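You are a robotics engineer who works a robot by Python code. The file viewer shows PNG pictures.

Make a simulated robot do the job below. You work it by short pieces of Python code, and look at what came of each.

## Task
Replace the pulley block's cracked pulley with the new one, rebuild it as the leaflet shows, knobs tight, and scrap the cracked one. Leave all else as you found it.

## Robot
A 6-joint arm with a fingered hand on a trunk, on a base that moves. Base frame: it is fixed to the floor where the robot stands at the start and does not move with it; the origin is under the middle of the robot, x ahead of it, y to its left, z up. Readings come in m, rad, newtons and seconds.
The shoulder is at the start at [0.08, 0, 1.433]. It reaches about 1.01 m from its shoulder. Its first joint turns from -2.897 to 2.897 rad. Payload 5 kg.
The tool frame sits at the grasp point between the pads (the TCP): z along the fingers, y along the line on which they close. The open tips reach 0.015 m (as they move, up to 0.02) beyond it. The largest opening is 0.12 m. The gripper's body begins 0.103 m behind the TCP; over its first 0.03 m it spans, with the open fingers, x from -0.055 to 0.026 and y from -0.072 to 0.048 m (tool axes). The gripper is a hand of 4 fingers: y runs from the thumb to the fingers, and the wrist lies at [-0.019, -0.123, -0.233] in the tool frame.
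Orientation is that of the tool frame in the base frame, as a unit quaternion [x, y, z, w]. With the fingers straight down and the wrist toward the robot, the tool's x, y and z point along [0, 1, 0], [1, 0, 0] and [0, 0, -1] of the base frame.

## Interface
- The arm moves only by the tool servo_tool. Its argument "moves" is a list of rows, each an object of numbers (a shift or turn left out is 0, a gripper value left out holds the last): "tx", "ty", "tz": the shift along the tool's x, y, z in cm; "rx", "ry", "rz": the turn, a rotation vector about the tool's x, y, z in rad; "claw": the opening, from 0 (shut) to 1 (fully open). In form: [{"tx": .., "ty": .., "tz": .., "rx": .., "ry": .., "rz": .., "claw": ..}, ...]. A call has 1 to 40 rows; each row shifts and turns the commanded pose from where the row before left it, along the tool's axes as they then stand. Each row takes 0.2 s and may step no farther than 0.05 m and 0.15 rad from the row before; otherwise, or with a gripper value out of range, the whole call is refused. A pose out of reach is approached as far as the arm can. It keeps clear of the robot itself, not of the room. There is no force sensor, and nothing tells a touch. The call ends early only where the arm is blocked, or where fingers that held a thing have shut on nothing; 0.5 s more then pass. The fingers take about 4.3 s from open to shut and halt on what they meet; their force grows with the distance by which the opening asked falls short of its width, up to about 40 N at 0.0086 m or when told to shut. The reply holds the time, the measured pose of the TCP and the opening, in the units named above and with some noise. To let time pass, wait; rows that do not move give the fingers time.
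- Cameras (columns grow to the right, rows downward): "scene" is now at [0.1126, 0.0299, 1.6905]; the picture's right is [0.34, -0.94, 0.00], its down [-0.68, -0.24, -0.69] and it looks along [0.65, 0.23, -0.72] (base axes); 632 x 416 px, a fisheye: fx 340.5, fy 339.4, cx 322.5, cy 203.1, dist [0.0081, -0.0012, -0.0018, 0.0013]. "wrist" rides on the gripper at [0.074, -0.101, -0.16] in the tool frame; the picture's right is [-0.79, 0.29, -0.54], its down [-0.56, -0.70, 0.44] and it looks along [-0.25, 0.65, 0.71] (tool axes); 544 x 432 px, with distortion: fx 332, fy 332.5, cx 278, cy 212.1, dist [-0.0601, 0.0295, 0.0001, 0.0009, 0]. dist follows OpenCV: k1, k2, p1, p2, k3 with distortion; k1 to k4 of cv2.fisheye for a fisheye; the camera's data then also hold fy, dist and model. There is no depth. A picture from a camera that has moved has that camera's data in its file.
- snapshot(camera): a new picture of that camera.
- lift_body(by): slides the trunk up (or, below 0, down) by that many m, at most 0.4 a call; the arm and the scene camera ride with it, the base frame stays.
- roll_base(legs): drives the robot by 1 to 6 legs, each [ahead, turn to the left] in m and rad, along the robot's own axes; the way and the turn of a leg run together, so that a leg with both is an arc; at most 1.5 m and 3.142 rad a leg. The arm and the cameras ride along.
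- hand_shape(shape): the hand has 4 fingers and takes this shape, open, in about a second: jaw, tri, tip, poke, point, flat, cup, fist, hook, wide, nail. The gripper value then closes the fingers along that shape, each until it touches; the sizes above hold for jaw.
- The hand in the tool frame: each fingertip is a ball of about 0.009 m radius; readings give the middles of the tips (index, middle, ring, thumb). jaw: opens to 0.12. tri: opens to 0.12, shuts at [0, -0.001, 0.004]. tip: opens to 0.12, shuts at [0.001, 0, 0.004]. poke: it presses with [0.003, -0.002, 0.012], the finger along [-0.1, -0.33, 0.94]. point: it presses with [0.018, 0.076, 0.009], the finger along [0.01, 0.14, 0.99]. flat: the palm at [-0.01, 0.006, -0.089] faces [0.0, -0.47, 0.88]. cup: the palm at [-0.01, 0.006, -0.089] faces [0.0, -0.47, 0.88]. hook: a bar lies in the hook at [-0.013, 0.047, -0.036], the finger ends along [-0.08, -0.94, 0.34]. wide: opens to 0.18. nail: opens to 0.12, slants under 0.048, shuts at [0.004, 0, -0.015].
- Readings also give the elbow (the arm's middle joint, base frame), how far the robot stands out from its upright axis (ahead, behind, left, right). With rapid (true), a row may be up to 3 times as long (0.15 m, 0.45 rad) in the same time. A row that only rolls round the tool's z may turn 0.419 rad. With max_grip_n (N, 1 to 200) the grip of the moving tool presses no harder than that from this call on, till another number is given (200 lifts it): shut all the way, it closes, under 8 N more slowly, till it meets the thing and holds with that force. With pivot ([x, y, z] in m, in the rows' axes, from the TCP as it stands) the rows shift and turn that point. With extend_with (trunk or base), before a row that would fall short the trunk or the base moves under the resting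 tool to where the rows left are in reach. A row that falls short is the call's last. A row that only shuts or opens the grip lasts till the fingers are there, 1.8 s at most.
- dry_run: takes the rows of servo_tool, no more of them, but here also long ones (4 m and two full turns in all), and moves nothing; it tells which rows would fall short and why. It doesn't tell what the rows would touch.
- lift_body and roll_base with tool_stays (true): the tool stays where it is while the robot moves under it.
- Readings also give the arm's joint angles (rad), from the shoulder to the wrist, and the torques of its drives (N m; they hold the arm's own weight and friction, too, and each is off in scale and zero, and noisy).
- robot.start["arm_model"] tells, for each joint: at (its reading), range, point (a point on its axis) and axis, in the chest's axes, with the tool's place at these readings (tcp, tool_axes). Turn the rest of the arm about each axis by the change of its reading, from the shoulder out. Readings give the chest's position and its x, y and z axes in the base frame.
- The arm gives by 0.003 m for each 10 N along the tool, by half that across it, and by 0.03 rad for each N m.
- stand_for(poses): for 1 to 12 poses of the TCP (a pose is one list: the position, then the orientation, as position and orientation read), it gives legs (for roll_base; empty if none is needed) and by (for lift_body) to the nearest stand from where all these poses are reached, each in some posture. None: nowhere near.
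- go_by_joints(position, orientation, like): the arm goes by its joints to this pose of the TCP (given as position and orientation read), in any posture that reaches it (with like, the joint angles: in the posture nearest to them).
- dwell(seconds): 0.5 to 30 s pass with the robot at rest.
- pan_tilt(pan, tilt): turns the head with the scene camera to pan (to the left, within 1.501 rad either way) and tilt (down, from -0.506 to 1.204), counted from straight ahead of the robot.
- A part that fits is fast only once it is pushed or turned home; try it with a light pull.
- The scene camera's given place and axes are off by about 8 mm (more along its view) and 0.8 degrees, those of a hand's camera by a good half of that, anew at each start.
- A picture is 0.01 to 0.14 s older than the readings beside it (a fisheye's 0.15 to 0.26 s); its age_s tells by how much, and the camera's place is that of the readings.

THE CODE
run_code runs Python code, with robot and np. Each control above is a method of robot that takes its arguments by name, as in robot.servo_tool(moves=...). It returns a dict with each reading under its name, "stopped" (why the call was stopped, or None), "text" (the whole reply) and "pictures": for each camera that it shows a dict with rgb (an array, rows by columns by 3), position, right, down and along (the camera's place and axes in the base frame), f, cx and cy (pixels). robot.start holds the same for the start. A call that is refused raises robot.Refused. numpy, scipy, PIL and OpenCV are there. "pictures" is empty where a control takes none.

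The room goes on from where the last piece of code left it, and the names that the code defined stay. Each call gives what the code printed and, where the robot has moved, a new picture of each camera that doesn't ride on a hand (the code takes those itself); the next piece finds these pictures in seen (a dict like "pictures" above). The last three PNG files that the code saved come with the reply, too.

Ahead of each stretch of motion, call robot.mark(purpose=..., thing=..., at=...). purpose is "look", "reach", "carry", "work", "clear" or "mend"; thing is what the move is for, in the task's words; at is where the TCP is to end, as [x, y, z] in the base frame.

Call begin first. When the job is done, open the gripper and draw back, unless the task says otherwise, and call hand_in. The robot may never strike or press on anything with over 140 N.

Request:
begin()

```text
The code runs in /workdir/runs/start0.
clock: 0.0
position: [0.4391, 0.564, 1.0174]
orientation: [0.707, 0.707, 0.0, 0.0]
opening: 0.1196
shape: jaw
fingertips: [[0.008, 0.068, 0.0041], [-0.0132, 0.0692, 0.0054], [-0.0361, 0.0683, -0.0008], [-0.0001, -0.0691, 0.0024]]
joint angles: [-1.162, 0.639, 0.0, 1.408, -0.593, -1.726, 0.97]
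joint torques: [0.07, 24.75, 0.42, 9.97, -0.97, 0.86, 0.05]
elbow: [0.1887, 0.2494, 1.1286]
trunk travel left (down, up): [-0.712, 0.128]
robot x, y, heading: [-0.0007, 0.0028, -0.002]
stands out: [0.531, 0.296, 0.655, 0.338]
chest position: [-0.0004, -0.0007, 1.4323]
chest axes: [[1.0, 0.0, -0.0001], [0.0, 1.0, -0.0002], [0.0001, 0.0002, 1.0]]
head pan, tilt: [0.344, 0.806]
at 0 s; pictures: scene
```

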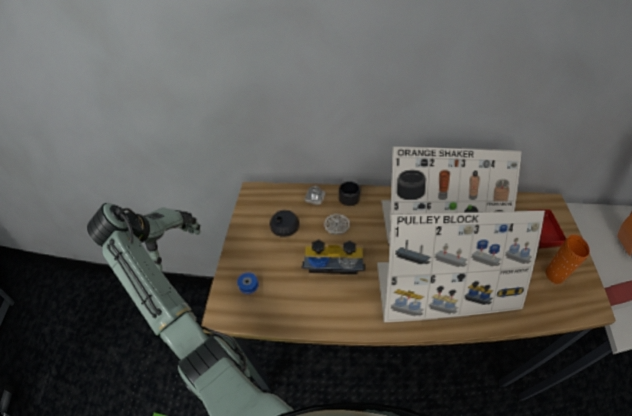

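```python
from PIL import Image
import cv2, json
print(robot.start.keys())
print(robot.start['arm_model'])
r=robot.snapshot(camera='scene')
print(r['text'])
p=r['pictures']['scene']
print({k:v for k,v in p.items() if k!='rgb'})
def crop(p,box,s,name):
    im=Image.fromarray(p['rgb'] if isinstance(p,dict) else p).crop(box)
    im=im.resize((int(im.width*s),int(im.height*s)),Image.LANCZOS); im.save(name)
crop(p,(370,135,560,330),6,'a.png')
crop(p,(220,170,400,310),6,'b.png')
w=robot.snapshot(camera='wrist')['pictures']['wrist']
Image.fromarray(w['rgb']).save('c.png')
print({k:v for k,v in w.items() if k!='rgb'})
```

```text
dict_keys(['stopped', 'text', 'clock', 'position', 'orientation', 'opening', 'shape', 'fingertips', 'joint angles', 'joint torques', 'elbow', 'trunk travel left (down, up)', 'robot x, y, heading', 'stands out', 'chest position', 'chest axes', 'head pan, tilt', 'pictures', 'arm_model'])
{'at': [-1.16221, 0.63897, 0.0, 1.40918, -0.59271, -1.72596, 0.9704], 'range': [[-2.86234, 2.86234], [-1.15192, 2.16421], [0.0, 0.0], [0.03491, 2.56563], [-2.86234, 2.86234], [-2.00713, 2.00713], [-3.00197, 3.00197]], 'point': [[0.0799, -0.0003, 0.1051], [0.0799, -0.0003, 0.0001], [0.1089, 0.0666, -0.098], [0.1888, 0.2511, -0.3036], [0.2342, 0.3561, -0.288], [0.3158, 0.5444, -0.1818], [0.3579, 0.5444, -0.2377]], 'axis': [[0.0001, 0.0002, -1.0], [0.9177, -0.3974, 0.0], [0.0, 0.0, 0.0], [0.9177, -0.3974, 0.0], [0.3529, 0.815, 0.4595], [0.6591, -0.5652, 0.4962], [0.6016, 0.0003, -0.7988]], 'slides': [False, False, False, False, False, False, False], 'tcp': [0.4387, 0.564, -0.4148], 'tool_axes': [[0.0, 1.0, 0.0004], [1.0, 0.0, -0.0002], [-0.0002, 0.0004, -1.0]]}
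taken
{'position': array([0.1126, 0.0299, 1.6905]), 'right': array([ 3.372e-01, -9.414e-01,  2.000e-04]), 'down': array([-0.6797, -0.2436, -0.6918]), 'along': array([ 0.6514,  0.2332, -0.722 ]), 'f': 340.5, 'cx': 322.5, 'cy': 203.1, 'fy': 339.4, 'dist': array([ 0.0081, -0.0012, -0.0018,  0.0013]), 'model': 'fisheye', 'age_s': 0.192}
{'position': array([0.3369, 0.6386, 1.1767]), 'right': array([ 0.2898, -0.7885,  0.5424]), 'down': array([-0.6996, -0.5613, -0.4422]), 'along': array([ 0.6532, -0.2514, -0.7143]), 'f': 332.0, 'cx': 278.0, 'cy': 212.1, 'fy': 332.5, 'dist': array([-0.0601,  0.0295,  0.0001,  0.0009,  0.    ]), 'model': 'radial', 'age_s': 0.093}
at 0 s; pictures: a.png, b.png, c.png
```

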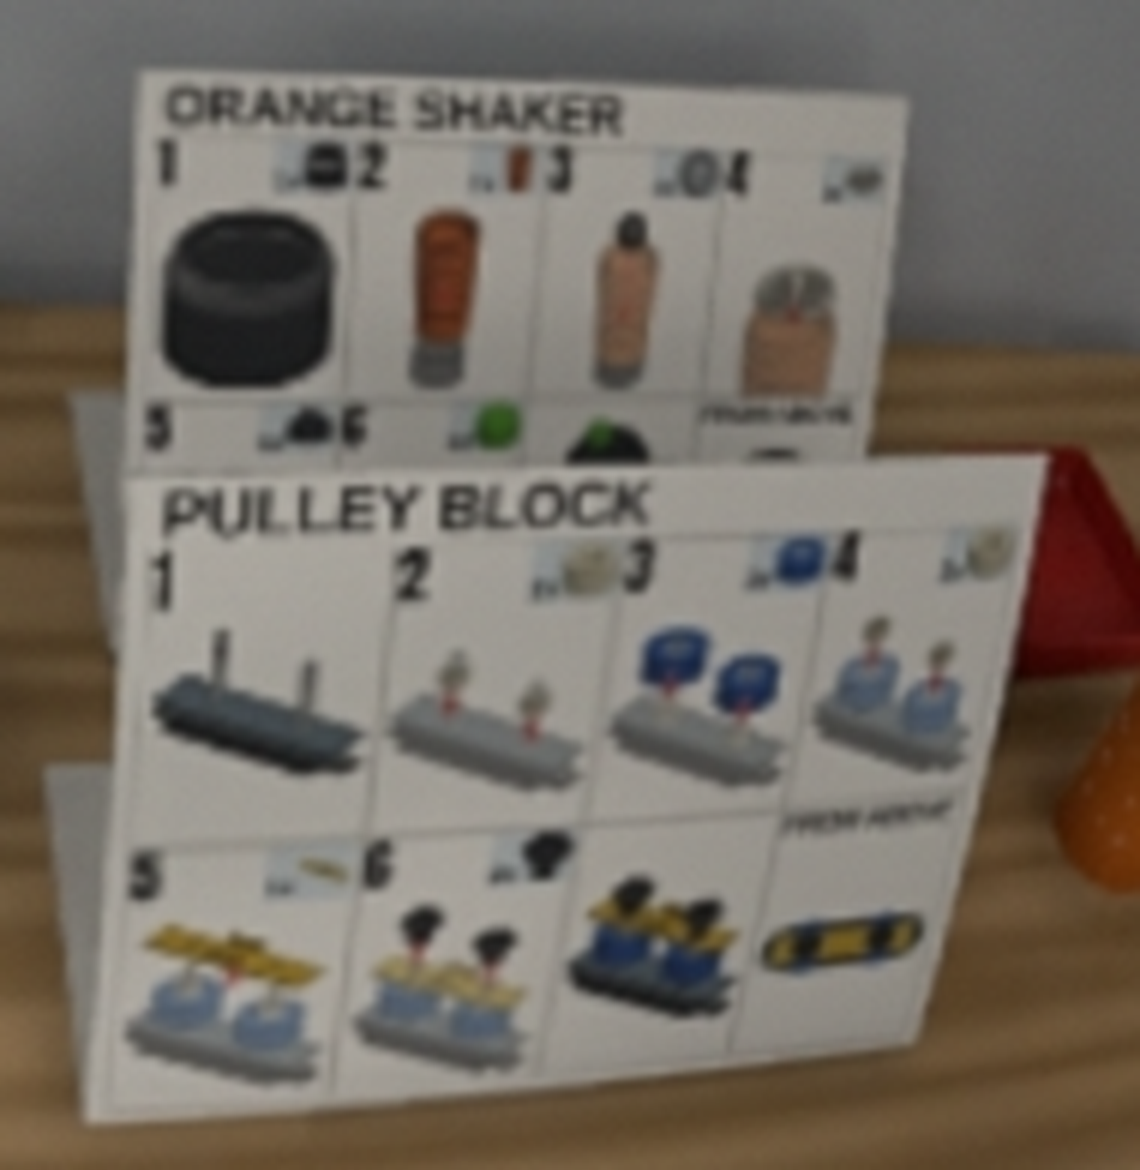

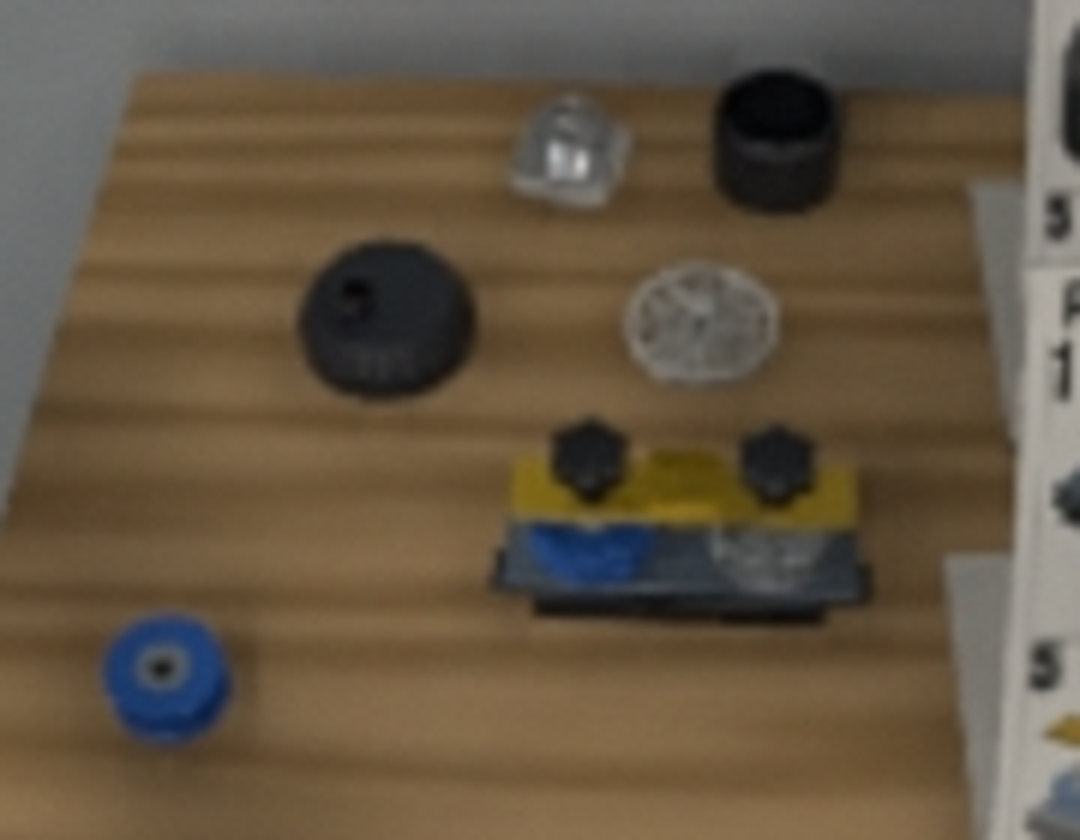

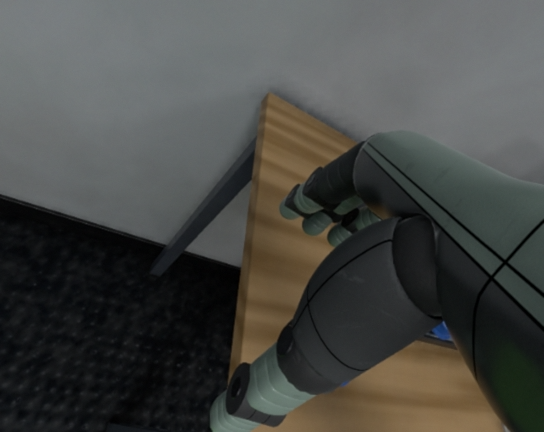

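```python
from scipy.spatial.transform import Rotation as Rot
def snap(cam,n=6):
    ps=[robot.snapshot(camera=cam)['pictures'][cam] for _ in range(n)]
    p=dict(ps[-1]); p['rgb']=np.clip(np.mean([q['rgb'].astype(float) for q in ps],0)+.5,0,255).astype(np.uint8)
    for k in ['position','right','down','along']: p[k]=np.mean([q[k] for q in ps],0)
    return p
def Kof(p): return np.array([[p['f'],0,p['cx']],[0,p.get('fy',p['f']),p['cy']],[0,0,1.]])
def Rof(p):
    M=np.array([p['right'],p['down'],p['along']],float).T
    u,s,vt=np.linalg.svd(M); return u@vt
def ray(p,u,v):
    pt=np.array([[[u,v]]],float)
    if p['model']=='fisheye': q=cv2.fisheye.undistortPoints(pt,Kof(p),np.array(p['dist'],float))
    else: q=cv2.undistortPoints(pt,Kof(p),np.array(p['dist'],float))
    d=Rof(p)@np.array([q[0,0,0],q[0,0,1],1.]); return d/np.linalg.norm(d)
def onz(p,u,v,z):
    d=ray(p,u,v); o=np.array(p['position']); return o+d*(z-o[2])/d[2]
def proj(p,X):
    X=np.atleast_2d(np.array(X,float)); c=(X-p['position'])@Rof(p)
    if p['model']=='fisheye': q,_=cv2.fisheye.projectPoints(c[None],np.zeros(3),np.zeros(3),Kof(p),np.array(p['dist'],float))
    else: q,_=cv2.projectPoints(c,np.zeros(3),np.zeros(3),Kof(p),np.array(p['dist'],float))
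    return q.reshape(-1,2)
def tri(obs):
    A=np.zeros((3,3));b=np.zeros(3)
    for p,u,v in obs:
        d=ray(p,u,v);M=np.eye(3)-np.outer(d,d);A+=M;b+=M@p['position']
    X=np.linalg.solve(A,b); return X,[np.round(proj(p,X)[0]-(u,v),1) for p,u,v in obs]
np.set_printoptions(precision=4,suppress=True)
S0=snap('scene',12); W0=snap('wrist',6)
crop(S0,(0,0,632,416),2.2,'a.png')
crop(S0,(290,225,380,285),12,'b.png')
crop(S0,(500,170,632,350),6,'c.png')
print(robot.snapshot(camera='scene').keys())
print(tri([(S0,242.5,182),(W0,269,92)]))
```

```text
dict_keys(['stopped', 'text', 'taken', 'pictures'])
(array([0.8826, 0.6246, 0.8354]), [array([0.2, 0.8]), array([ 0.3, -1.8])])
at 0 s; pictures: a.png, b.png, c.png
```

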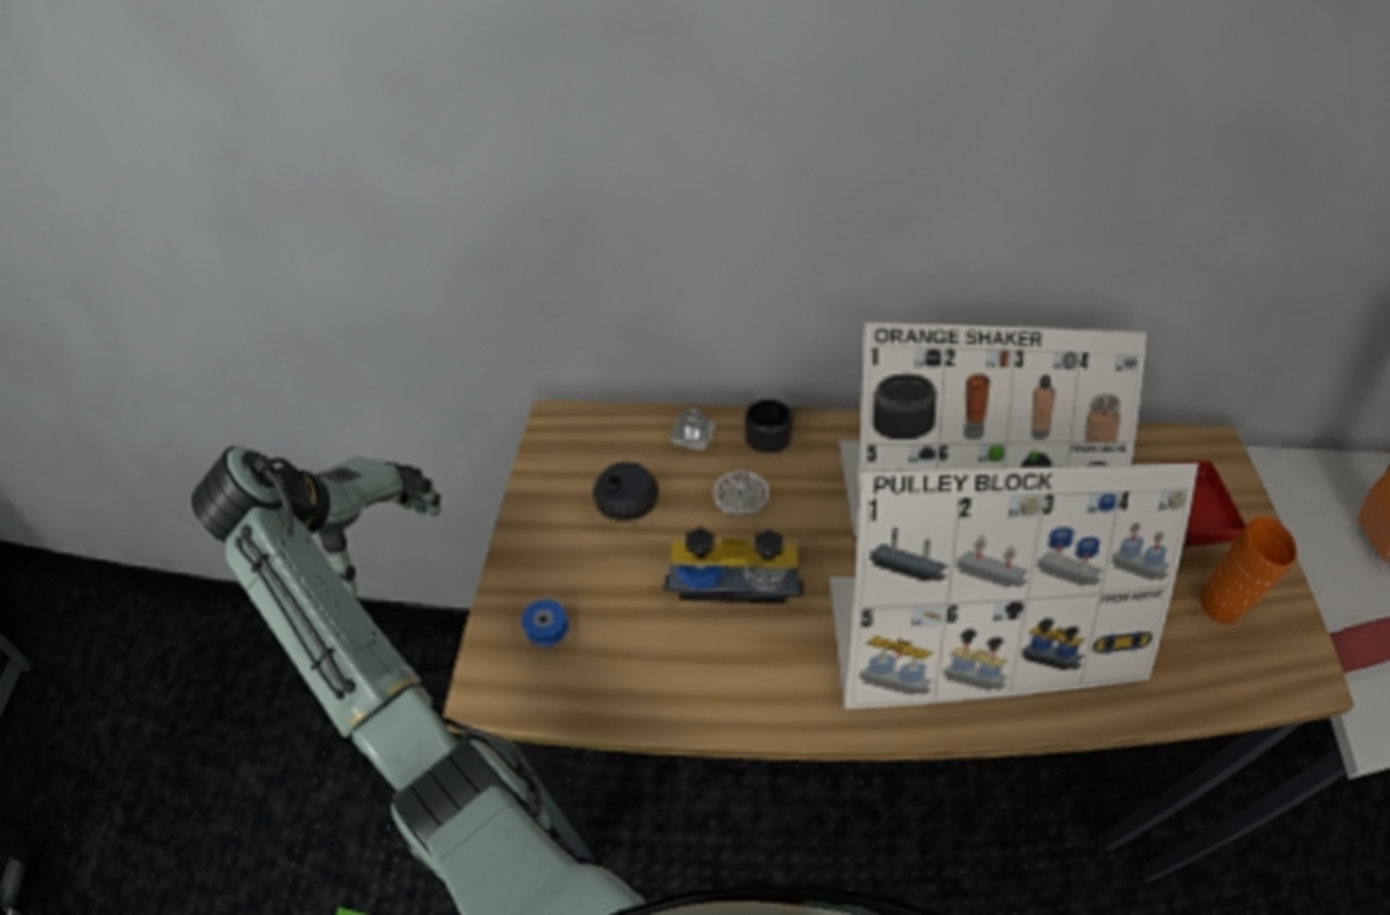

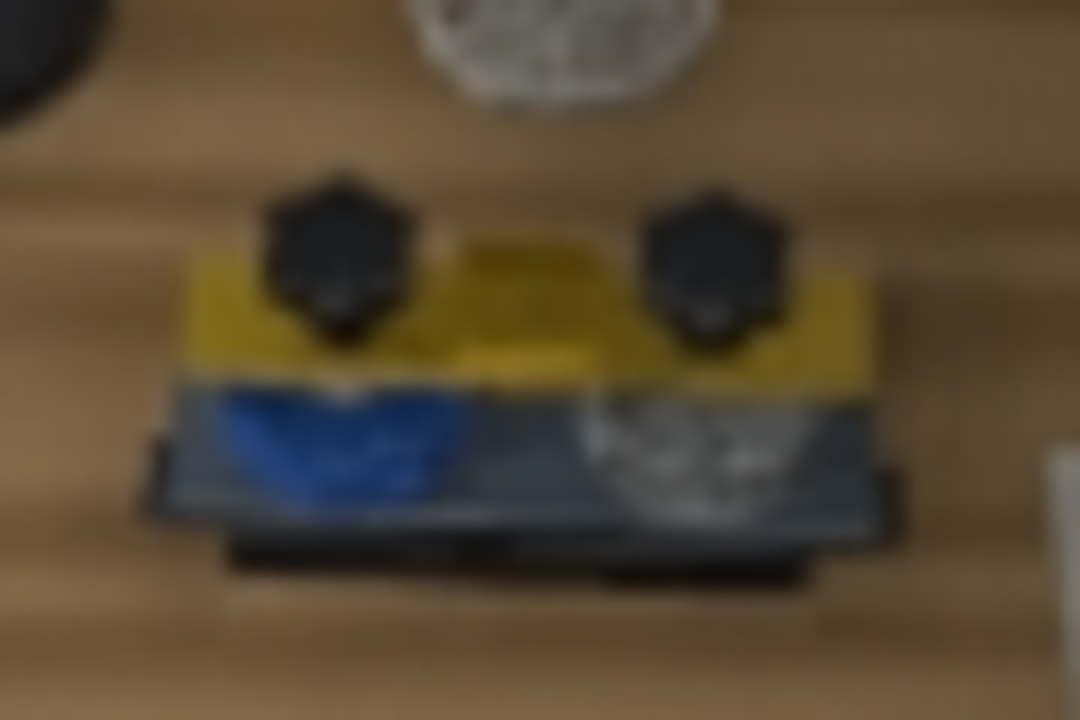

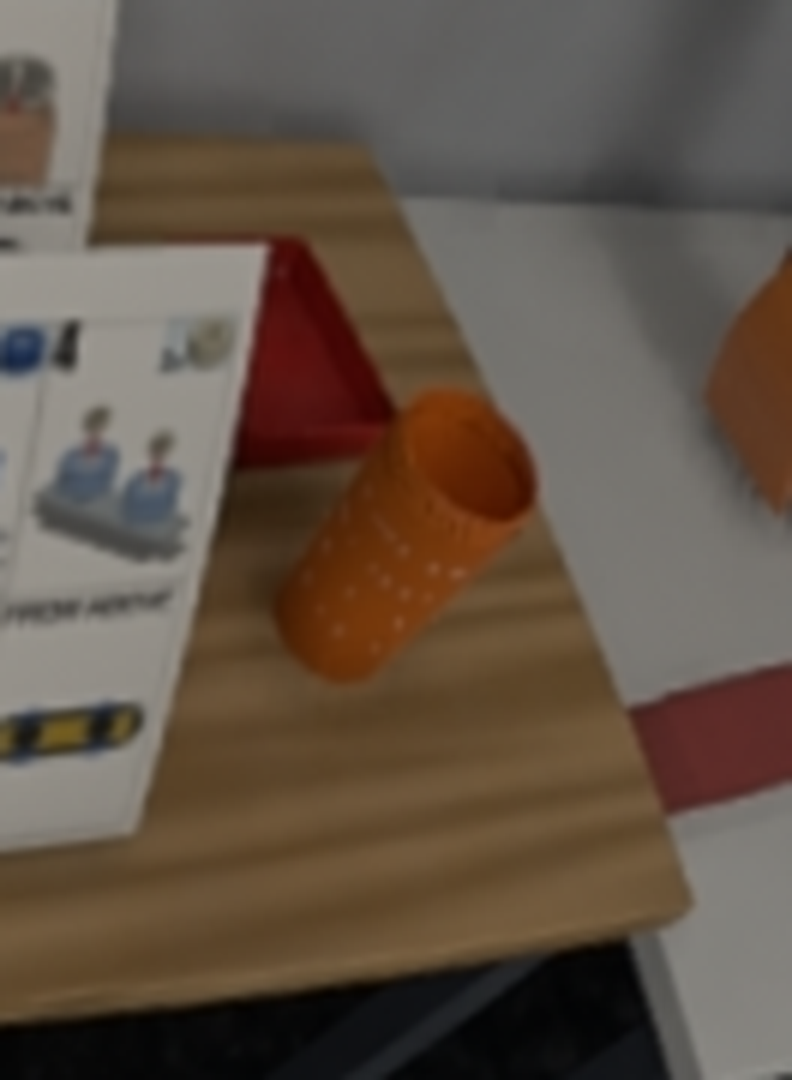

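```python
zt=0.835
for n,(u,v,z) in dict(TL=(242.5,182,zt),BL=(202,326,zt),BR=(615,322,zt),TR=(561,194,zt),new=(247,281.5,zt+.03),kL=(318,246,zt+.1),kR=(349.5,247,zt+.1),baseFL=(309,272.5,zt),baseFR=(357,274,zt),lid=(284,225,zt),strainer=(337,224,zt),cup=(349,198,zt),leafBL=(384.5,322,zt),leafBR=(522.5,309,zt),tray1=(566,240,zt+.04),tray2=(551,210,zt+.04),orange=(557,274,zt)).items():
    print(n,onz(S0,u,v,z))
```

```text
TL [0.8867 0.628  0.835 ]
BL [0.3291 0.4601 0.835 ]
BR [ 0.6938 -0.8035  0.835 ]
TR [ 1.2817 -0.6413  0.835 ]
new [0.4954 0.3936 0.865 ]
kL [0.6355 0.2302 0.935 ]
kR [0.6612 0.1473 0.935 ]
baseFL [0.6037 0.2479 0.835 ]
baseFR [0.6457 0.1129 0.835 ]
lid [0.7472 0.3918 0.835 ]
strainer [0.8105 0.229  0.835 ]
cup [0.9396 0.2264 0.835 ]
leafBL [ 0.5197 -0.0029  0.835 ]
leafBR [ 0.6695 -0.4133  0.835 ]
tray1 [ 0.9695 -0.5882  0.875 ]
tray2 [ 1.1084 -0.5409  0.875 ]
orange [ 0.8381 -0.5556  0.835 ]
at 0 s; pictures: none, as the robot has not moved
```

```python
robot.mark(purpose='look',thing='scrap bin',at=[0.439,0.564,1.017])
r=robot.pan_tilt(pan=-0.5,tilt=0.75)
S1=snap('scene',10)
crop(S1,(0,0,632,416),2.2,'a.png')
print(S1['position'])
```

```text
[ 0.1097 -0.0429  1.6956]
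at 2 s; pictures: scene, a.png
```

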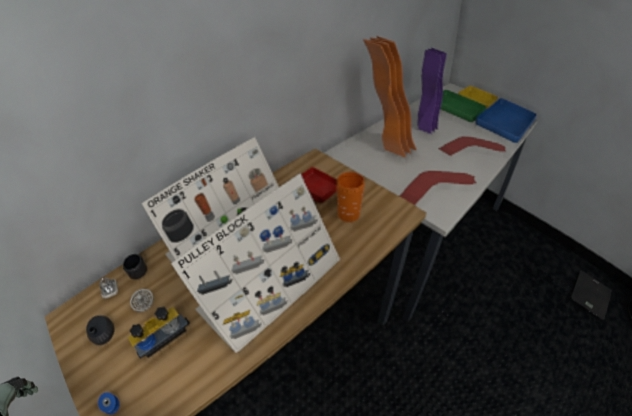

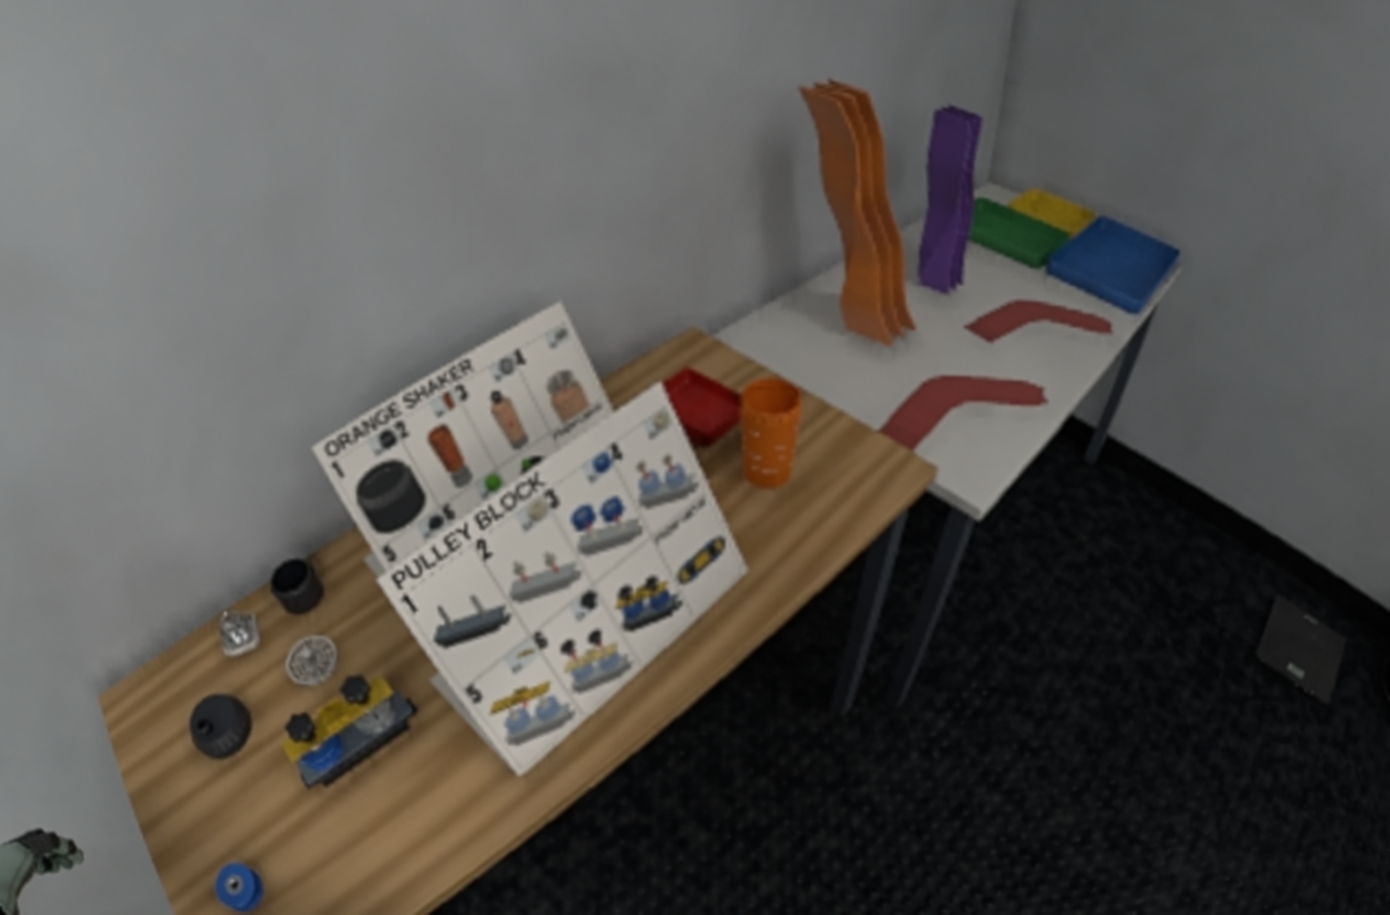

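```python
from scipy.optimize import least_squares
AM=robot.start['arm_model']
q0=np.array(AM['at']);PT=np.array(AM['point']);AX=np.array(AM['axis']);RG=np.array(AM['range'])
def fk(q,pts=False):
    R=np.eye(3);t=np.zeros(3);P=[]
    for i in range(7):
        P.append(R@PT[i]+t)
        if i==2: continue
        a=AX[i]/np.linalg.norm(AX[i]);Ri=Rot.from_rotvec(a*(q[i]-q0[i])).as_matrix()
        t=t+R@(PT[i]-Ri@PT[i]);R=R@Ri
    out=(R@np.array(AM['tcp'])+t,R@np.array(AM['tool_axes']).T)
    return (out+(P,)) if pts else out
def Rdown(yaw):  # yaw = heading of tool y (thumb->fingers)
    c,s=np.cos(yaw),np.sin(yaw)
    return np.array([[-s,c,0],[c,s,0],[0,0,-1.]]).T
idx=[0,1,3,4,5,6]
def ik(p,R,qs):
    def f(x):
        q=np.zeros(7);q[idx]=x;a,b=fk(q)
        return np.r_[a-p,0.3*Rot.from_matrix(b@R.T).as_rotvec()]
    s=least_squares(f,np.clip(qs[idx],RG[idx,0]+1e-4,RG[idx,1]-1e-4),bounds=(RG[idx,0],RG[idx,1]))
    q=np.zeros(7);q[idx]=s.x;return q,np.linalg.norm(s.fun)
for d in [0.55,0.62,0.68]:
  for h in [-0.5,-0.4,-0.3,-0.2]:
    p=np.array([d,0,h]);qq,e=ik(p,Rdown(0),np.array([0,.64,0,1.4,0,-1.5,0.]))
    res=[]
    for sg in (1,-1):
        q=qq.copy();y=0
        while abs(y)<6.3:
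            q2,e2=ik(p,Rdown(y+sg*.1),q)
            if e2>1e-3 or np.abs(q2-q).max()>.6:break
            q=q2;y+=sg*.1
        res.append((round(y,1),np.round(q,2)))
    print(d,h,round(e,4),np.round(qq,2),res)
```

```text
0.55 -0.5 0.0 [ 0.06 -0.01  0.    2.11  0.03 -1.46 -0.05] [(1.4, array([ 0.26,  0.31,  0.  ,  1.7 ,  0.71, -1.97, -1.36])), (-1.4, array([-0.27,  0.22,  0.  ,  1.83, -0.72, -2.  ,  1.34]))]
0.55 -0.4 0.0 [ 0.06  0.14  0.    2.28  0.03 -1.78 -0.04] [(1.0, array([ 0.26,  0.32,  0.  ,  2.02,  0.69, -2.01, -0.86])), (-0.9, array([-0.22,  0.22,  0.  ,  2.17, -0.63, -1.99,  0.74]))]
0.55 -0.3 0.0192 [ 0.06  0.31  0.    2.39  0.04 -2.01 -0.03] [(0, array([ 0.06,  0.31,  0.  ,  2.39,  0.04, -2.01, -0.03])), (0, array([ 0.06,  0.31,  0.  ,  2.39,  0.04, -2.01, -0.03]))]
0.55 -0.2 0.0811 [ 0.07  0.41  0.    2.44  0.08 -2.01 -0.01] [(0, array([ 0.07,  0.41,  0.  ,  2.44,  0.08, -2.01, -0.01])), (0, array([ 0.07,  0.41,  0.  ,  2.44,  0.08, -2.01, -0.01]))]
0.62 -0.5 0.0 [ 0.05  0.15  0.    1.92  0.03 -1.43 -0.04] [(1.7, array([ 0.2 ,  0.56,  0.  ,  1.29,  0.67, -1.99, -1.66])), (-1.5, array([-0.23,  0.41,  0.  ,  1.55, -0.7 , -1.97,  1.46]))]
0.62 -0.4 0.0 [ 0.05  0.28  0.    2.08  0.03 -1.71 -0.03] [(1.2, array([ 0.23,  0.51,  0.  ,  1.7 ,  0.71, -1.99, -1.06])), (-1.1, array([-0.21,  0.4 ,  0.  ,  1.88, -0.69, -1.99,  0.93]))]
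0.62 -0.3 0.0 [ 0.05  0.47  0.    2.17  0.03 -1.99 -0.02] [(0.4, array([ 0.15,  0.5 ,  0.  ,  2.09,  0.35, -2.  , -0.3 ])), (-0.3, array([-0.04,  0.47,  0.  ,  2.17, -0.23, -2.01,  0.18]))]
0.62 -0.2 0.054 [ 0.05  0.58  0.    2.19  0.05 -2.01 -0.02] [(0, array([ 0.05,  0.58,  0.  ,  2.19,  0.05, -2.01, -0.02])), (0, array([ 0.05,  0.58,  0.  ,  2.19,  0.05, -2.01, -0.02]))]
0.68 -0.5 0.0 [ 0.04  0.29  0.    1.73  0.02 -1.37 -0.04] [(2.3, array([ 0.11,  1.07,  0.  ,  0.31,  0.43, -1.86, -2.39])), (-1.8, array([-0.2 ,  0.66,  0.  ,  1.11, -0.64, -1.99,  1.8 ]))]
0.68 -0.4 0.0 [ 0.04  0.4   0.    1.88  0.02 -1.64 -0.03] [(1.5, array([ 0.2 ,  0.73,  0.  ,  1.29,  0.71, -2.  , -1.39])), (-1.3, array([-0.2 ,  0.58,  0.  ,  1.57, -0.72, -1.99,  1.15]))]
0.68 -0.3 0.0 [ 0.04  0.57  0.    1.97  0.03 -1.88 -0.02] [(1.0, array([ 0.2 ,  0.71,  0.  ,  1.65,  0.67, -2.  , -0.8 ])), (-0.8, array([-0.15,  0.61,  0.  ,  1.86, -0.57, -2.  ,  0.58]))]
0.68 -0.2 0.0241 [ 0.04  0.73  0.    1.98  0.03 -2.01 -0.02] [(0, array([ 0.04,  0.73,  0.  ,  1.98,  0.03, -2.01, -0.02])), (0, array([ 0.04,  0.73,  0.  ,  1.98,  0.03, -2.01, -0.02]))]
at 2 s; pictures: none, as the robot has not moved
```

```python
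def yawrange(p):
    az=np.arctan2(p[1],p[0]-.08)
    qq,e=ik(p,Rdown(az),np.array([-az,.3,0,1.6,0,-1.3,0.]))
    res=[]
    for sg in (1,-1):
        q=qq.copy();y=az
        while abs(y)<6.3:
            q2,e2=ik(p,Rdown(y+sg*.05),q)
            if e2>1e-3 or np.abs(q2-q).max()>.6:break
            q=q2;y+=sg*.05
        res.append((round(y,2),np.round(q,2)))
    return round(e,4),np.round(qq,2),res
for d in [0.5,0.55,0.6,0.65,0.68]:
  for h in [-0.62,-0.56]:
    print(d,h,yawrange(np.array([d,0,h])))
crop(S1,(120,295,200,365),12,'a.png')
crop(S1,(160,165,350,360),6,'b.png')
```

```text
0.5 -0.62 (np.float64(0.0), array([ 0.06, -0.2 ,  0.  ,  1.94,  0.04, -1.1 , -0.07]), [(np.float64(2.0), array([ 0.21,  0.3 ,  0.  ,  1.35,  0.56, -2.01, -2.06])), (np.float64(-1.85), array([-0.28,  0.18,  0.  ,  1.52, -0.6 , -2.01,  1.95]))])
0.5 -0.56 (np.float64(0.0), array([ 0.06, -0.18,  0.  ,  2.1 ,  0.04, -1.28, -0.06]), [(np.float64(1.65), array([ 0.26,  0.22,  0.  ,  1.64,  0.68, -2.01, -1.66])), (np.float64(-1.55), array([-0.3 ,  0.11,  0.  ,  1.79, -0.69, -2.  ,  1.58]))])
0.55 -0.62 (np.float64(0.0), array([ 0.06, -0.08,  0.  ,  1.83,  0.04, -1.1 , -0.06]), [(np.float64(2.25), array([ 0.15,  0.5 ,  0.  ,  1.04,  0.47, -2.  , -2.3 ])), (np.float64(-2.0), array([-0.23,  0.35,  0.  ,  1.28, -0.55, -2.  ,  2.09]))])
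0.55 -0.56 (np.float64(0.0), array([ 0.06, -0.06,  0.  ,  1.98,  0.03, -1.28, -0.05]), [(np.float64(1.75), array([ 0.23,  0.37,  0.  ,  1.42,  0.65, -1.99, -1.76])), (np.float64(-1.65), array([-0.26,  0.25,  0.  ,  1.6 , -0.67, -2.  ,  1.67]))])
0.6 -0.62 (np.float64(0.0), array([ 0.05,  0.04,  0.  ,  1.69,  0.03, -1.09, -0.05]), [(np.float64(2.95), array([ 0.01,  0.94,  0.  ,  0.21,  0.11, -1.78, -2.97])), (np.float64(-2.9), array([-0.08,  0.81,  0.  ,  0.46, -0.11, -1.91,  2.97]))])
0.6 -0.56 (np.float64(0.0), array([ 0.05,  0.06,  0.  ,  1.85,  0.03, -1.27, -0.05]), [(np.float64(2.05), array([ 0.17,  0.6 ,  0.  ,  1.05,  0.56, -2.01, -2.07])), (np.float64(-1.8), array([-0.23,  0.42,  0.  ,  1.34, -0.64, -2.  ,  1.83]))])
0.65 -0.62 (np.float64(0.0), array([ 0.04,  0.17,  0.  ,  1.54,  0.03, -1.06, -0.05]), [(np.float64(1.95), array([ 0.17,  0.89,  0.  ,  0.3 ,  0.54, -1.57, -2.22])), (np.float64(-2.25), array([-0.17,  0.87,  0.  ,  0.35, -0.41, -1.72,  2.46]))])
0.65 -0.56 (np.float64(0.0), array([ 0.04,  0.18,  0.  ,  1.7 ,  0.03, -1.23, -0.04]), [(np.float64(2.4), array([ 0.1 ,  1.03,  0.  ,  0.21,  0.37, -1.76, -2.53])), (np.float64(-2.7), array([-0.1 ,  1.03,  0.  ,  0.21, -0.21, -1.85,  2.81]))])
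0.68 -0.62 (np.float64(0.0), array([ 0.04,  0.24,  0.  ,  1.44,  0.03, -1.04, -0.05]), [(np.float64(1.65), array([ 0.19,  0.86,  0.  ,  0.37,  0.62, -1.45, -1.99])), (np.float64(-2.0), array([-0.19,  0.94,  0.  ,  0.21, -0.51, -1.55,  2.3 ]))])
0.68 -0.56 (np.float64(0.0), array([ 0.04,  0.26,  0.  ,  1.6 ,  0.03, -1.21, -0.04]), [(np.float64(2.0), array([ 0.15,  1.03,  0.  ,  0.21,  0.53, -1.62, -2.23])), (np.float64(-2.3), array([-0.16,  1.  ,  0.  ,  0.27, -0.4 , -1.78,  2.48]))])
at 2 s; pictures: a.png, b.png
```

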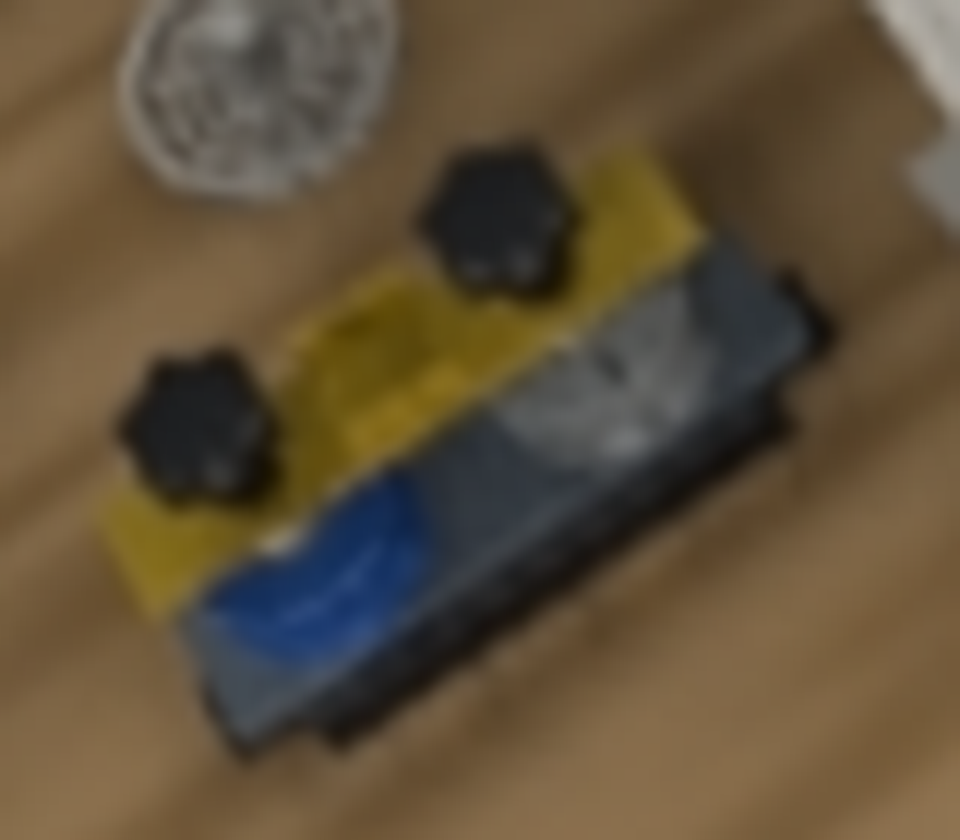

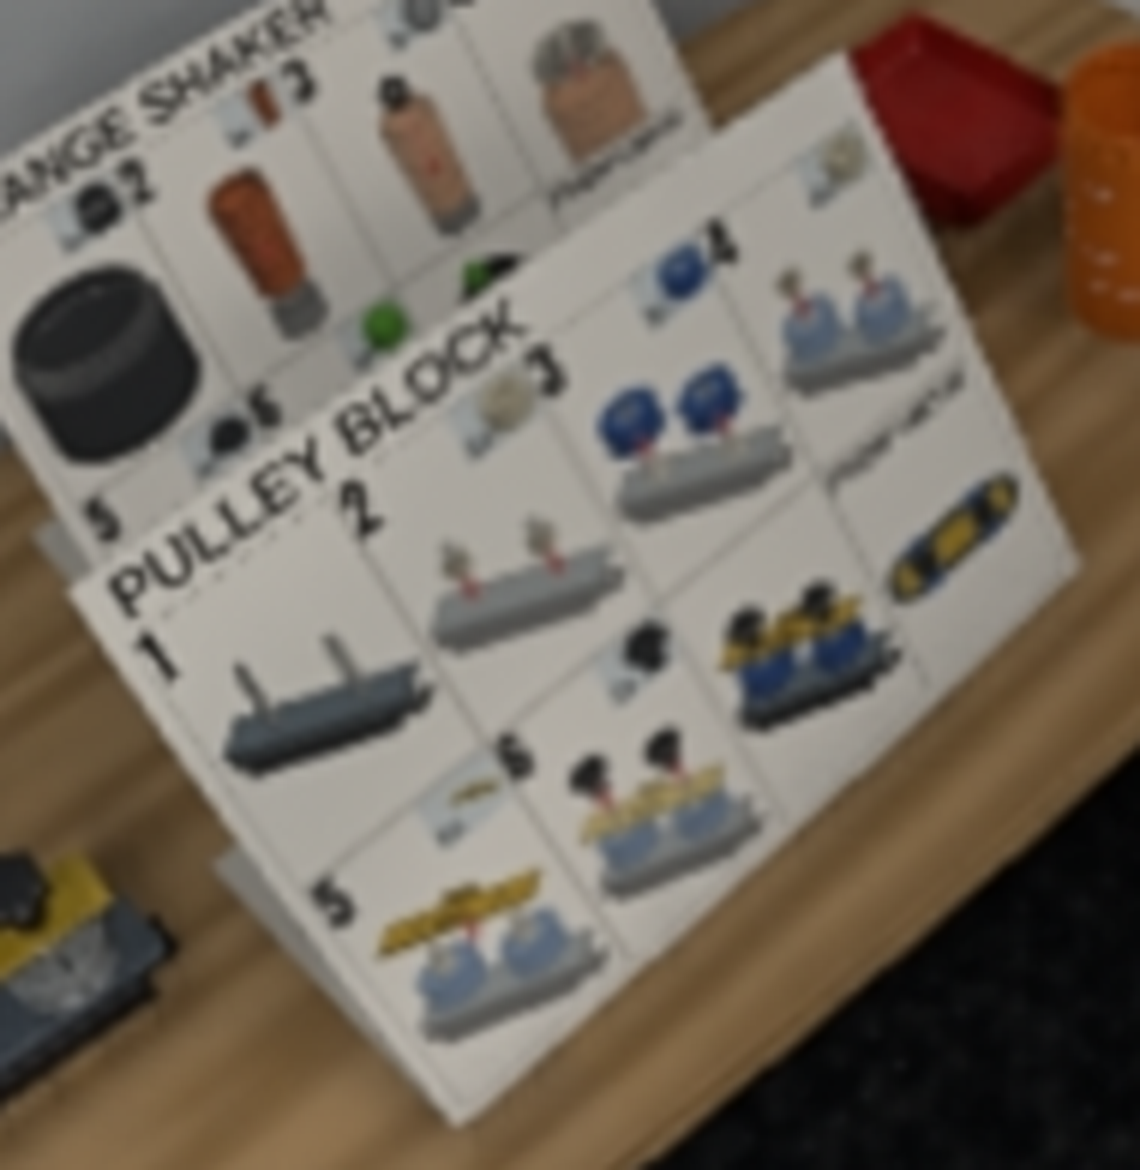

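```python
TH=0.30
NV=np.array([np.cos(TH),np.sin(TH),0]);LV=np.array([-np.sin(TH),np.cos(TH),0]);ZV=np.array([0,0,1.])
def nl(X): return np.array([X@NV,X@LV,X[2]])
def W(n,l,z): return n*NV+l*LV+z*ZV
for n,o in dict(leafTL=[(S0,390.5,212),(S1,171,260.5)],leafBL=[(S0,384,321.7),(S1,236.3,352.3)],leaf2TL=[(S0,392.6,146.5),(S1,141.5,203.5)],kL=[(S0,317.8,245.5),(S1,136,330)],kR=[(S0,349.3,246.5),(S1,161,312.5)],TL=[(S0,242.3,181.8),(S1,44.5,315)]).items():
    X,e=tri(o);print(n,X,nl(X),e)
for i in range(4):
    r=robot.snapshot(camera='wrist');print(r['pictures']['wrist']['position'],r['pictures']['wrist']['along'],r['taken'])
print(yawrange(np.array([0.661,0.147,-0.56])),yawrange(np.array([0.635,0.23,-0.56])))
print(yawrange(np.array([0.661,0.147,-0.50])),yawrange(np.array([0.635,0.23,-0.50])))
```

```text
leafTL [0.7073 0.0605 1.0603] [ 0.6936 -0.1512  1.0603] [array([-0.1,  0.7]), array([-0.3, -0.7])]
leafBL [ 0.5185 -0.0014  0.8343] [ 0.4949 -0.1546  0.8343] [array([-0.2,  0.6]), array([-0.3, -0.6])]
leaf2TL [0.915  0.1024 1.1064] [ 0.9044 -0.1726  1.1064] [array([-0.1,  1.7]), array([-0.8, -1.6])]
kL [0.649  0.2365 0.9135] [0.6899 0.0342 0.9135] [array([-0.2,  0.8]), array([-0.4, -0.8])]
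kR [0.6659 0.1493 0.9266] [ 0.6803 -0.0542  0.9266] [array([-0.2,  0.8]), array([-0.4, -0.8])]
TL [1.0147 0.729  0.6902] [1.1849 0.3966 0.6902] [array([-0.1,  0.6]), array([-0.3, -0.6])]
[0.3368 0.6386 1.1767] [ 0.6532 -0.2514 -0.7143] 
[0.3368 0.6386 1.1767] [ 0.6532 -0.2514 -0.7143] 
[0.3368 0.6386 1.1767] [ 0.6532 -0.2514 -0.7143] 
[0.3368 0.6386 1.1767] [ 0.6532 -0.2514 -0.7143] 
(np.float64(0.0), array([-0.21,  0.25,  0.  ,  1.6 ,  0.03, -1.21, -0.04]), [(np.float64(2.25), array([-0.09,  1.03,  0.  ,  0.21,  0.53, -1.62, -2.23])), (np.float64(-2.05), array([-0.4 ,  0.98,  0.  ,  0.31, -0.4 , -1.8 ,  2.47]))]) (np.float64(0.0), array([-0.35,  0.26,  0.  ,  1.59,  0.03, -1.21, -0.04]), [(np.float64(2.34), array([-0.23,  0.95,  0.  ,  0.38,  0.55, -1.67, -2.15])), (np.float64(-1.91), array([-0.55,  1.03,  0.  ,  0.21, -0.4 , -1.75,  2.49]))])
(np.float64(0.0), array([-0.21,  0.29,  0.  ,  1.73,  0.02, -1.37, -0.04]), [(np.float64(2.55), array([-0.14,  1.05,  0.  ,  0.33,  0.43, -1.87, -2.39])), (np.float64(-1.6), array([-0.45,  0.68,  0.  ,  1.08, -0.63, -2.01,  1.85]))]) (np.float64(0.0), array([-0.35,  0.29,  0.  ,  1.72,  0.02, -1.37, -0.04]), [(np.float64(2.69), array([-0.28,  1.1 ,  0.  ,  0.24,  0.43, -1.82, -2.41])), (np.float64(-1.46), array([-0.59,  0.68,  0.  ,  1.07, -0.63, -2.  ,  1.85]))])
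at 2 s; pictures: none, as the robot has not moved
```

```python
robot.mark(purpose='reach',thing='left knob of the pulley block',at=[0.64,0.235,0.99])
r=robot.pan_tilt(pan=0.344,tilt=0.806)
r=robot.lift_body(by=0.05)
r=robot.hand_shape(shape='tip')
print(r['text'])
S2=snap('scene',10);W2=snap('wrist',6)
crop(W2,(0,0,544,432),2,'a.png')
crop(S2,(60,170,260,310),5,'b.png')
```

```text
clock: 5.2
position: [0.4388, 0.5642, 1.0674]
orientation: [0.707, 0.707, 0.0, 0.0]
opening: 0.1127
shape: tip
fingertips: [[0.0, 0.0685, 0.0041], [-0.0118, -0.0033, -0.0511], [-0.0332, -0.0088, -0.0631], [0.0007, -0.0702, 0.0024]]
joint angles: [-1.162, 0.639, 0.0, 1.41, -0.593, -1.726, 0.97]
joint torques: [0.34, 24.89, 0.02, 10.01, -0.99, 0.98, 0.02]
elbow: [0.1866, 0.2519, 1.1788]
trunk travel left (down, up): [-0.762, 0.078]
robot x, y, heading: [-0.0007, 0.0028, -0.002]
stands out: [0.518, 0.296, 0.655, 0.338]
chest position: [0.0001, -0.0003, 1.4834]
chest axes: [[1.0, 0.0, 0.0], [0.0, 1.0, -0.0002], [0.0, 0.0002, 1.0]]
head pan, tilt: [0.344, 0.805]
at 6 s; pictures: scene, a.png, b.png
```

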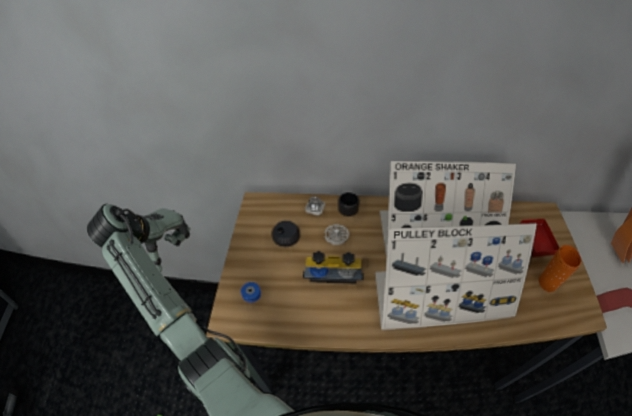

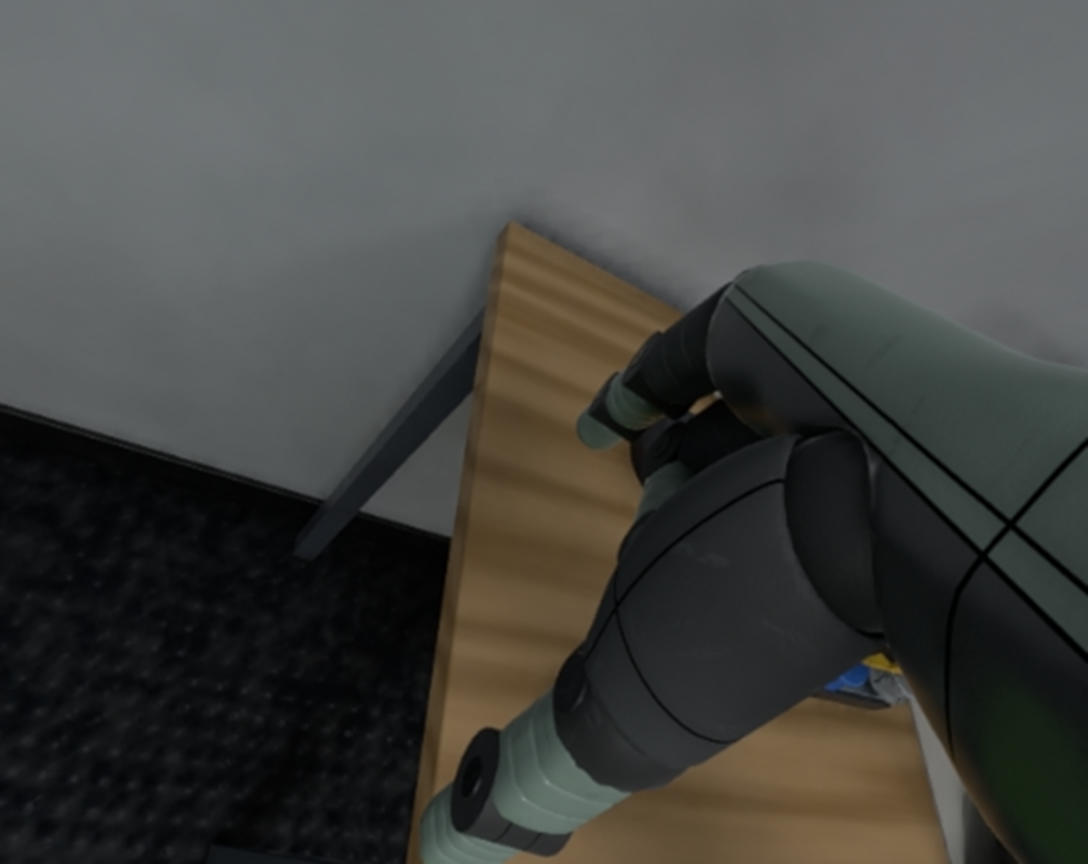

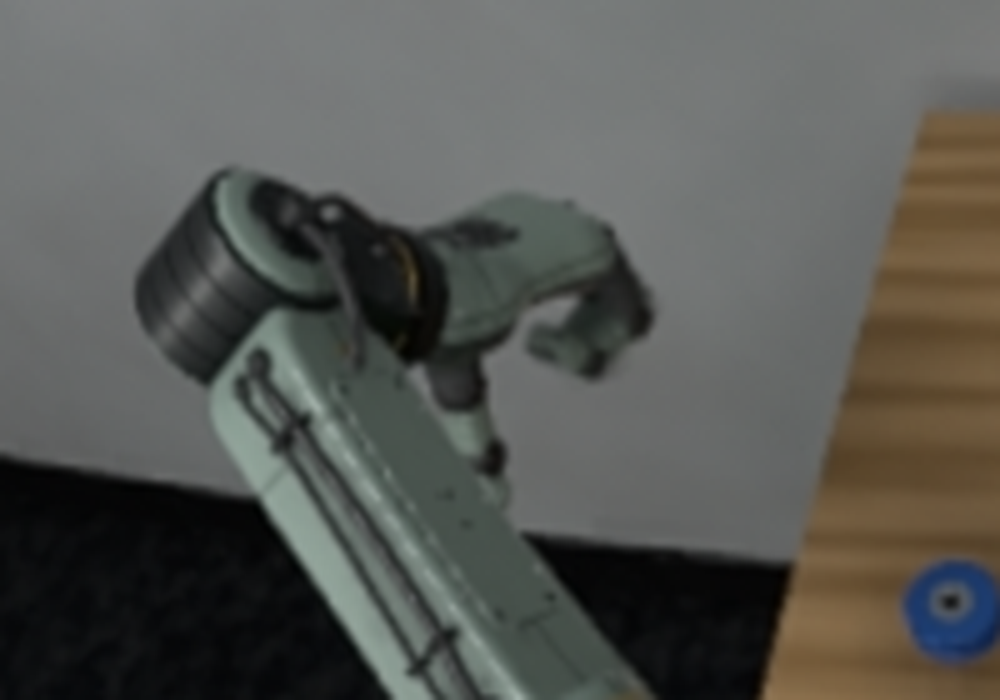

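```python
LAST=r
def pose(r): return np.array(r['position']),Rot.from_quat(r['orientation']).as_matrix()
CMD=[np.array([0.4388,0.5641,1.0674]),Rdown(0.0),1.0]
p_,R_=pose(r)
CAMP=R_.T@(W2['position']-p_);CAMR=R_.T@Rof(W2);print(CAMP,CAMR)
def wcam(p,R):
    c=dict(W2);M=R@CAMR;c.update(position=p+R@CAMP,right=M[:,0],down=M[:,1],along=M[:,2]);return c
def Y(a): return Rdown(TH+a)
def rows_for(wps,step=0.035,rstep=0.13):
    p,R,c=CMD[0].copy(),CMD[1].copy(),CMD[2];rows=[];states=[]
    for wp in wps:
        p1=np.array(wp[0],float) if wp[0] is not None else p.copy()
        R1=wp[1] if wp[1] is not None else R.copy()
        c1=c if (len(wp)<3 or wp[2] is None) else wp[2]/0.12
        st=wp[3] if len(wp)>3 else step
        rv=Rot.from_matrix(R.T@R1).as_rotvec()
        n=max(1,int(np.ceil(np.linalg.norm(p1-p)/st-1e-6)),int(np.ceil(np.linalg.norm(rv)/rstep-1e-6)))
        dp=(p1-p)/n;dc=(c1-c)/n
        for i in range(n):
            t=R.T@dp*100
            row=dict(tx=t[0],ty=t[1],tz=t[2],rx=rv[0]/n,ry=rv[1]/n,rz=rv[2]/n)
            if abs(dc)>1e-9: c+=dc;row['claw']=float(np.clip(c,0,1))
            rows.append({k:float(v) for k,v in row.items()})
            p=p+dp;R=R@Rot.from_rotvec(rv/n).as_matrix();states.append([p.copy(),R.copy(),c])
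    return rows,states
def show(r):
    p,R=pose(r)
    print('t',r['clock'],'stop',r['stopped'],'nlz',nl(p),'err mm',np.round(nl(p-CMD[0])*1e3,1),'roterr',np.round(nl(Rot.from_matrix(R@CMD[1].T).as_rotvec()),3),'open',r['opening'],'\n   tips',r['fingertips'][0],r['fingertips'][3],'tq',r['joint torques'],'q',r['joint angles'])
def go(wps,step=0.035,rstep=0.13,quiet=False,**kw):
    global LAST
    rows,states=rows_for(wps,step,rstep)
    for i in range(0,len(rows),40):
        r=robot.servo_tool(moves=rows[i:i+40],**kw);LAST=r
        CMD[:]=states[min(i+40,len(rows))-1]
        if r['stopped']:
            print('STOPPED',r['text']);show(r);p,R=pose(r);CMD[0]=p;CMD[1]=R
            raise RuntimeError('stopped')
    if not quiet: show(r)
    return r
def dry(wps,**kw):
    rows,_=rows_for(wps,**kw);print(len(rows),robot.dry_run(moves=rows[:40])['text'])
P=[W(.678,.033,.925),W(.678,-.055,.925),W(.59,.23,.865)]
for a in [((.60,.33,1.02),-1.0),((.63,.24,.98),-1.6),((.66,.14,.96),-2.0),((.678,.033,.96),-2.1)]:
    print(a,proj(wcam(W(*a[0]),Y(a[1])),P).round().tolist())
dry([(W(.60,.33,1.02),Y(-1.0)),(W(.63,.24,.98),Y(-1.6)),(W(.66,.14,.96),Y(-2.0)),(W(.678,.033,.96),Y(-2.1))])
```

```text
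[ 0.0739 -0.101  -0.1596] [[-0.7896 -0.5595 -0.2519]
 [ 0.288  -0.7005  0.6529]
 [-0.5418  0.443   0.7143]]
((0.6, 0.33, 1.02), -1.0) [[353.0, 165.0], [380.0, 155.0], [268.0, 291.0]]
((0.63, 0.24, 0.98), -1.6) [[267.0, 112.0], [287.0, 76.0], [248.0, 330.0]]
((0.66, 0.14, 0.96), -2.0) [[228.0, 162.0], [229.0, 88.0], [296.0, 436.0]]
((0.678, 0.033, 0.96), -2.1) [[251.0, 296.0], [239.0, 185.0], [352.0, 595.0]]
19 every row is in reach
fingertips at the last pose, as now bent (base frame): [[0.623, 0.166, 0.957], [0.627, 0.238, 1.015], [0.608, 0.248, 1.025], [0.654, 0.3, 0.958]]
at 8 s; pictures: scene
```

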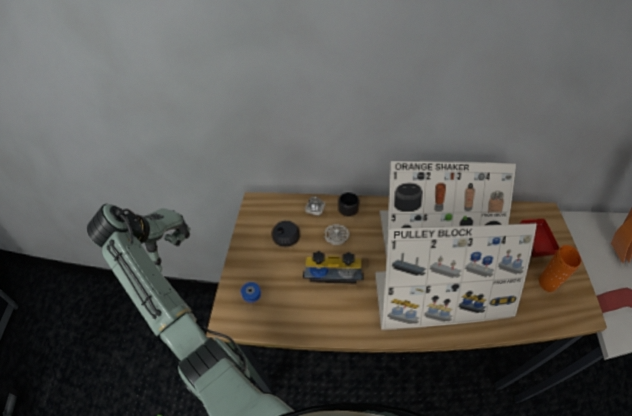

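```python
V={}
def look(name,n=5):
    V[name]=dict(w=snap('wrist',n),s=snap('scene',8),r=LAST,cmd=[CMD[0].copy(),CMD[1].copy(),CMD[2]]);return V[name]
robot.mark(purpose='reach',thing='left knob of the pulley block',at=W(.678,.033,.93).tolist())
go([(W(.60,.33,1.01),Y(-1.15),0.09)]);v=look('a1');crop(v['w'],(0,0,544,432),2,'a.png')
go([(W(.63,.22,.97),Y(-1.65),0.07)]);v=look('a2');crop(v['w'],(0,0,544,432),2,'b.png')
```

```text
t 9.9 stop None nlz [0.5993 0.3304 1.0111] err mm [-0.7  0.4  1.1] roterr [ 0.002 -0.002 -0.003] open 0.093 
   tips [0.0017, 0.0468, 0.0085] [0.0009, -0.0453, 0.0036] tq [-0.31, 26.18, 0.66, 9.27, -1.28, -0.05, -0.02] q [-1.089, 0.747, 0.0, 1.035, -0.651, -1.96, 1.744]
t 11.2 stop None nlz [0.6298 0.2219 0.9716] err mm [-0.2  1.9  1.6] roterr [ 0.006 -0.001  0.004] open 0.069 
   tips [0.0005, 0.0441, 0.0048] [0.0, -0.0456, 0.0026] tq [0.07, 26.45, 0.67, 9.03, -1.14, -0.68, -0.09] q [-0.897, 0.78, 0.0, 0.857, -0.545, -2.011, 2.103]
at 11 s; pictures: scene, a.png, b.png
```

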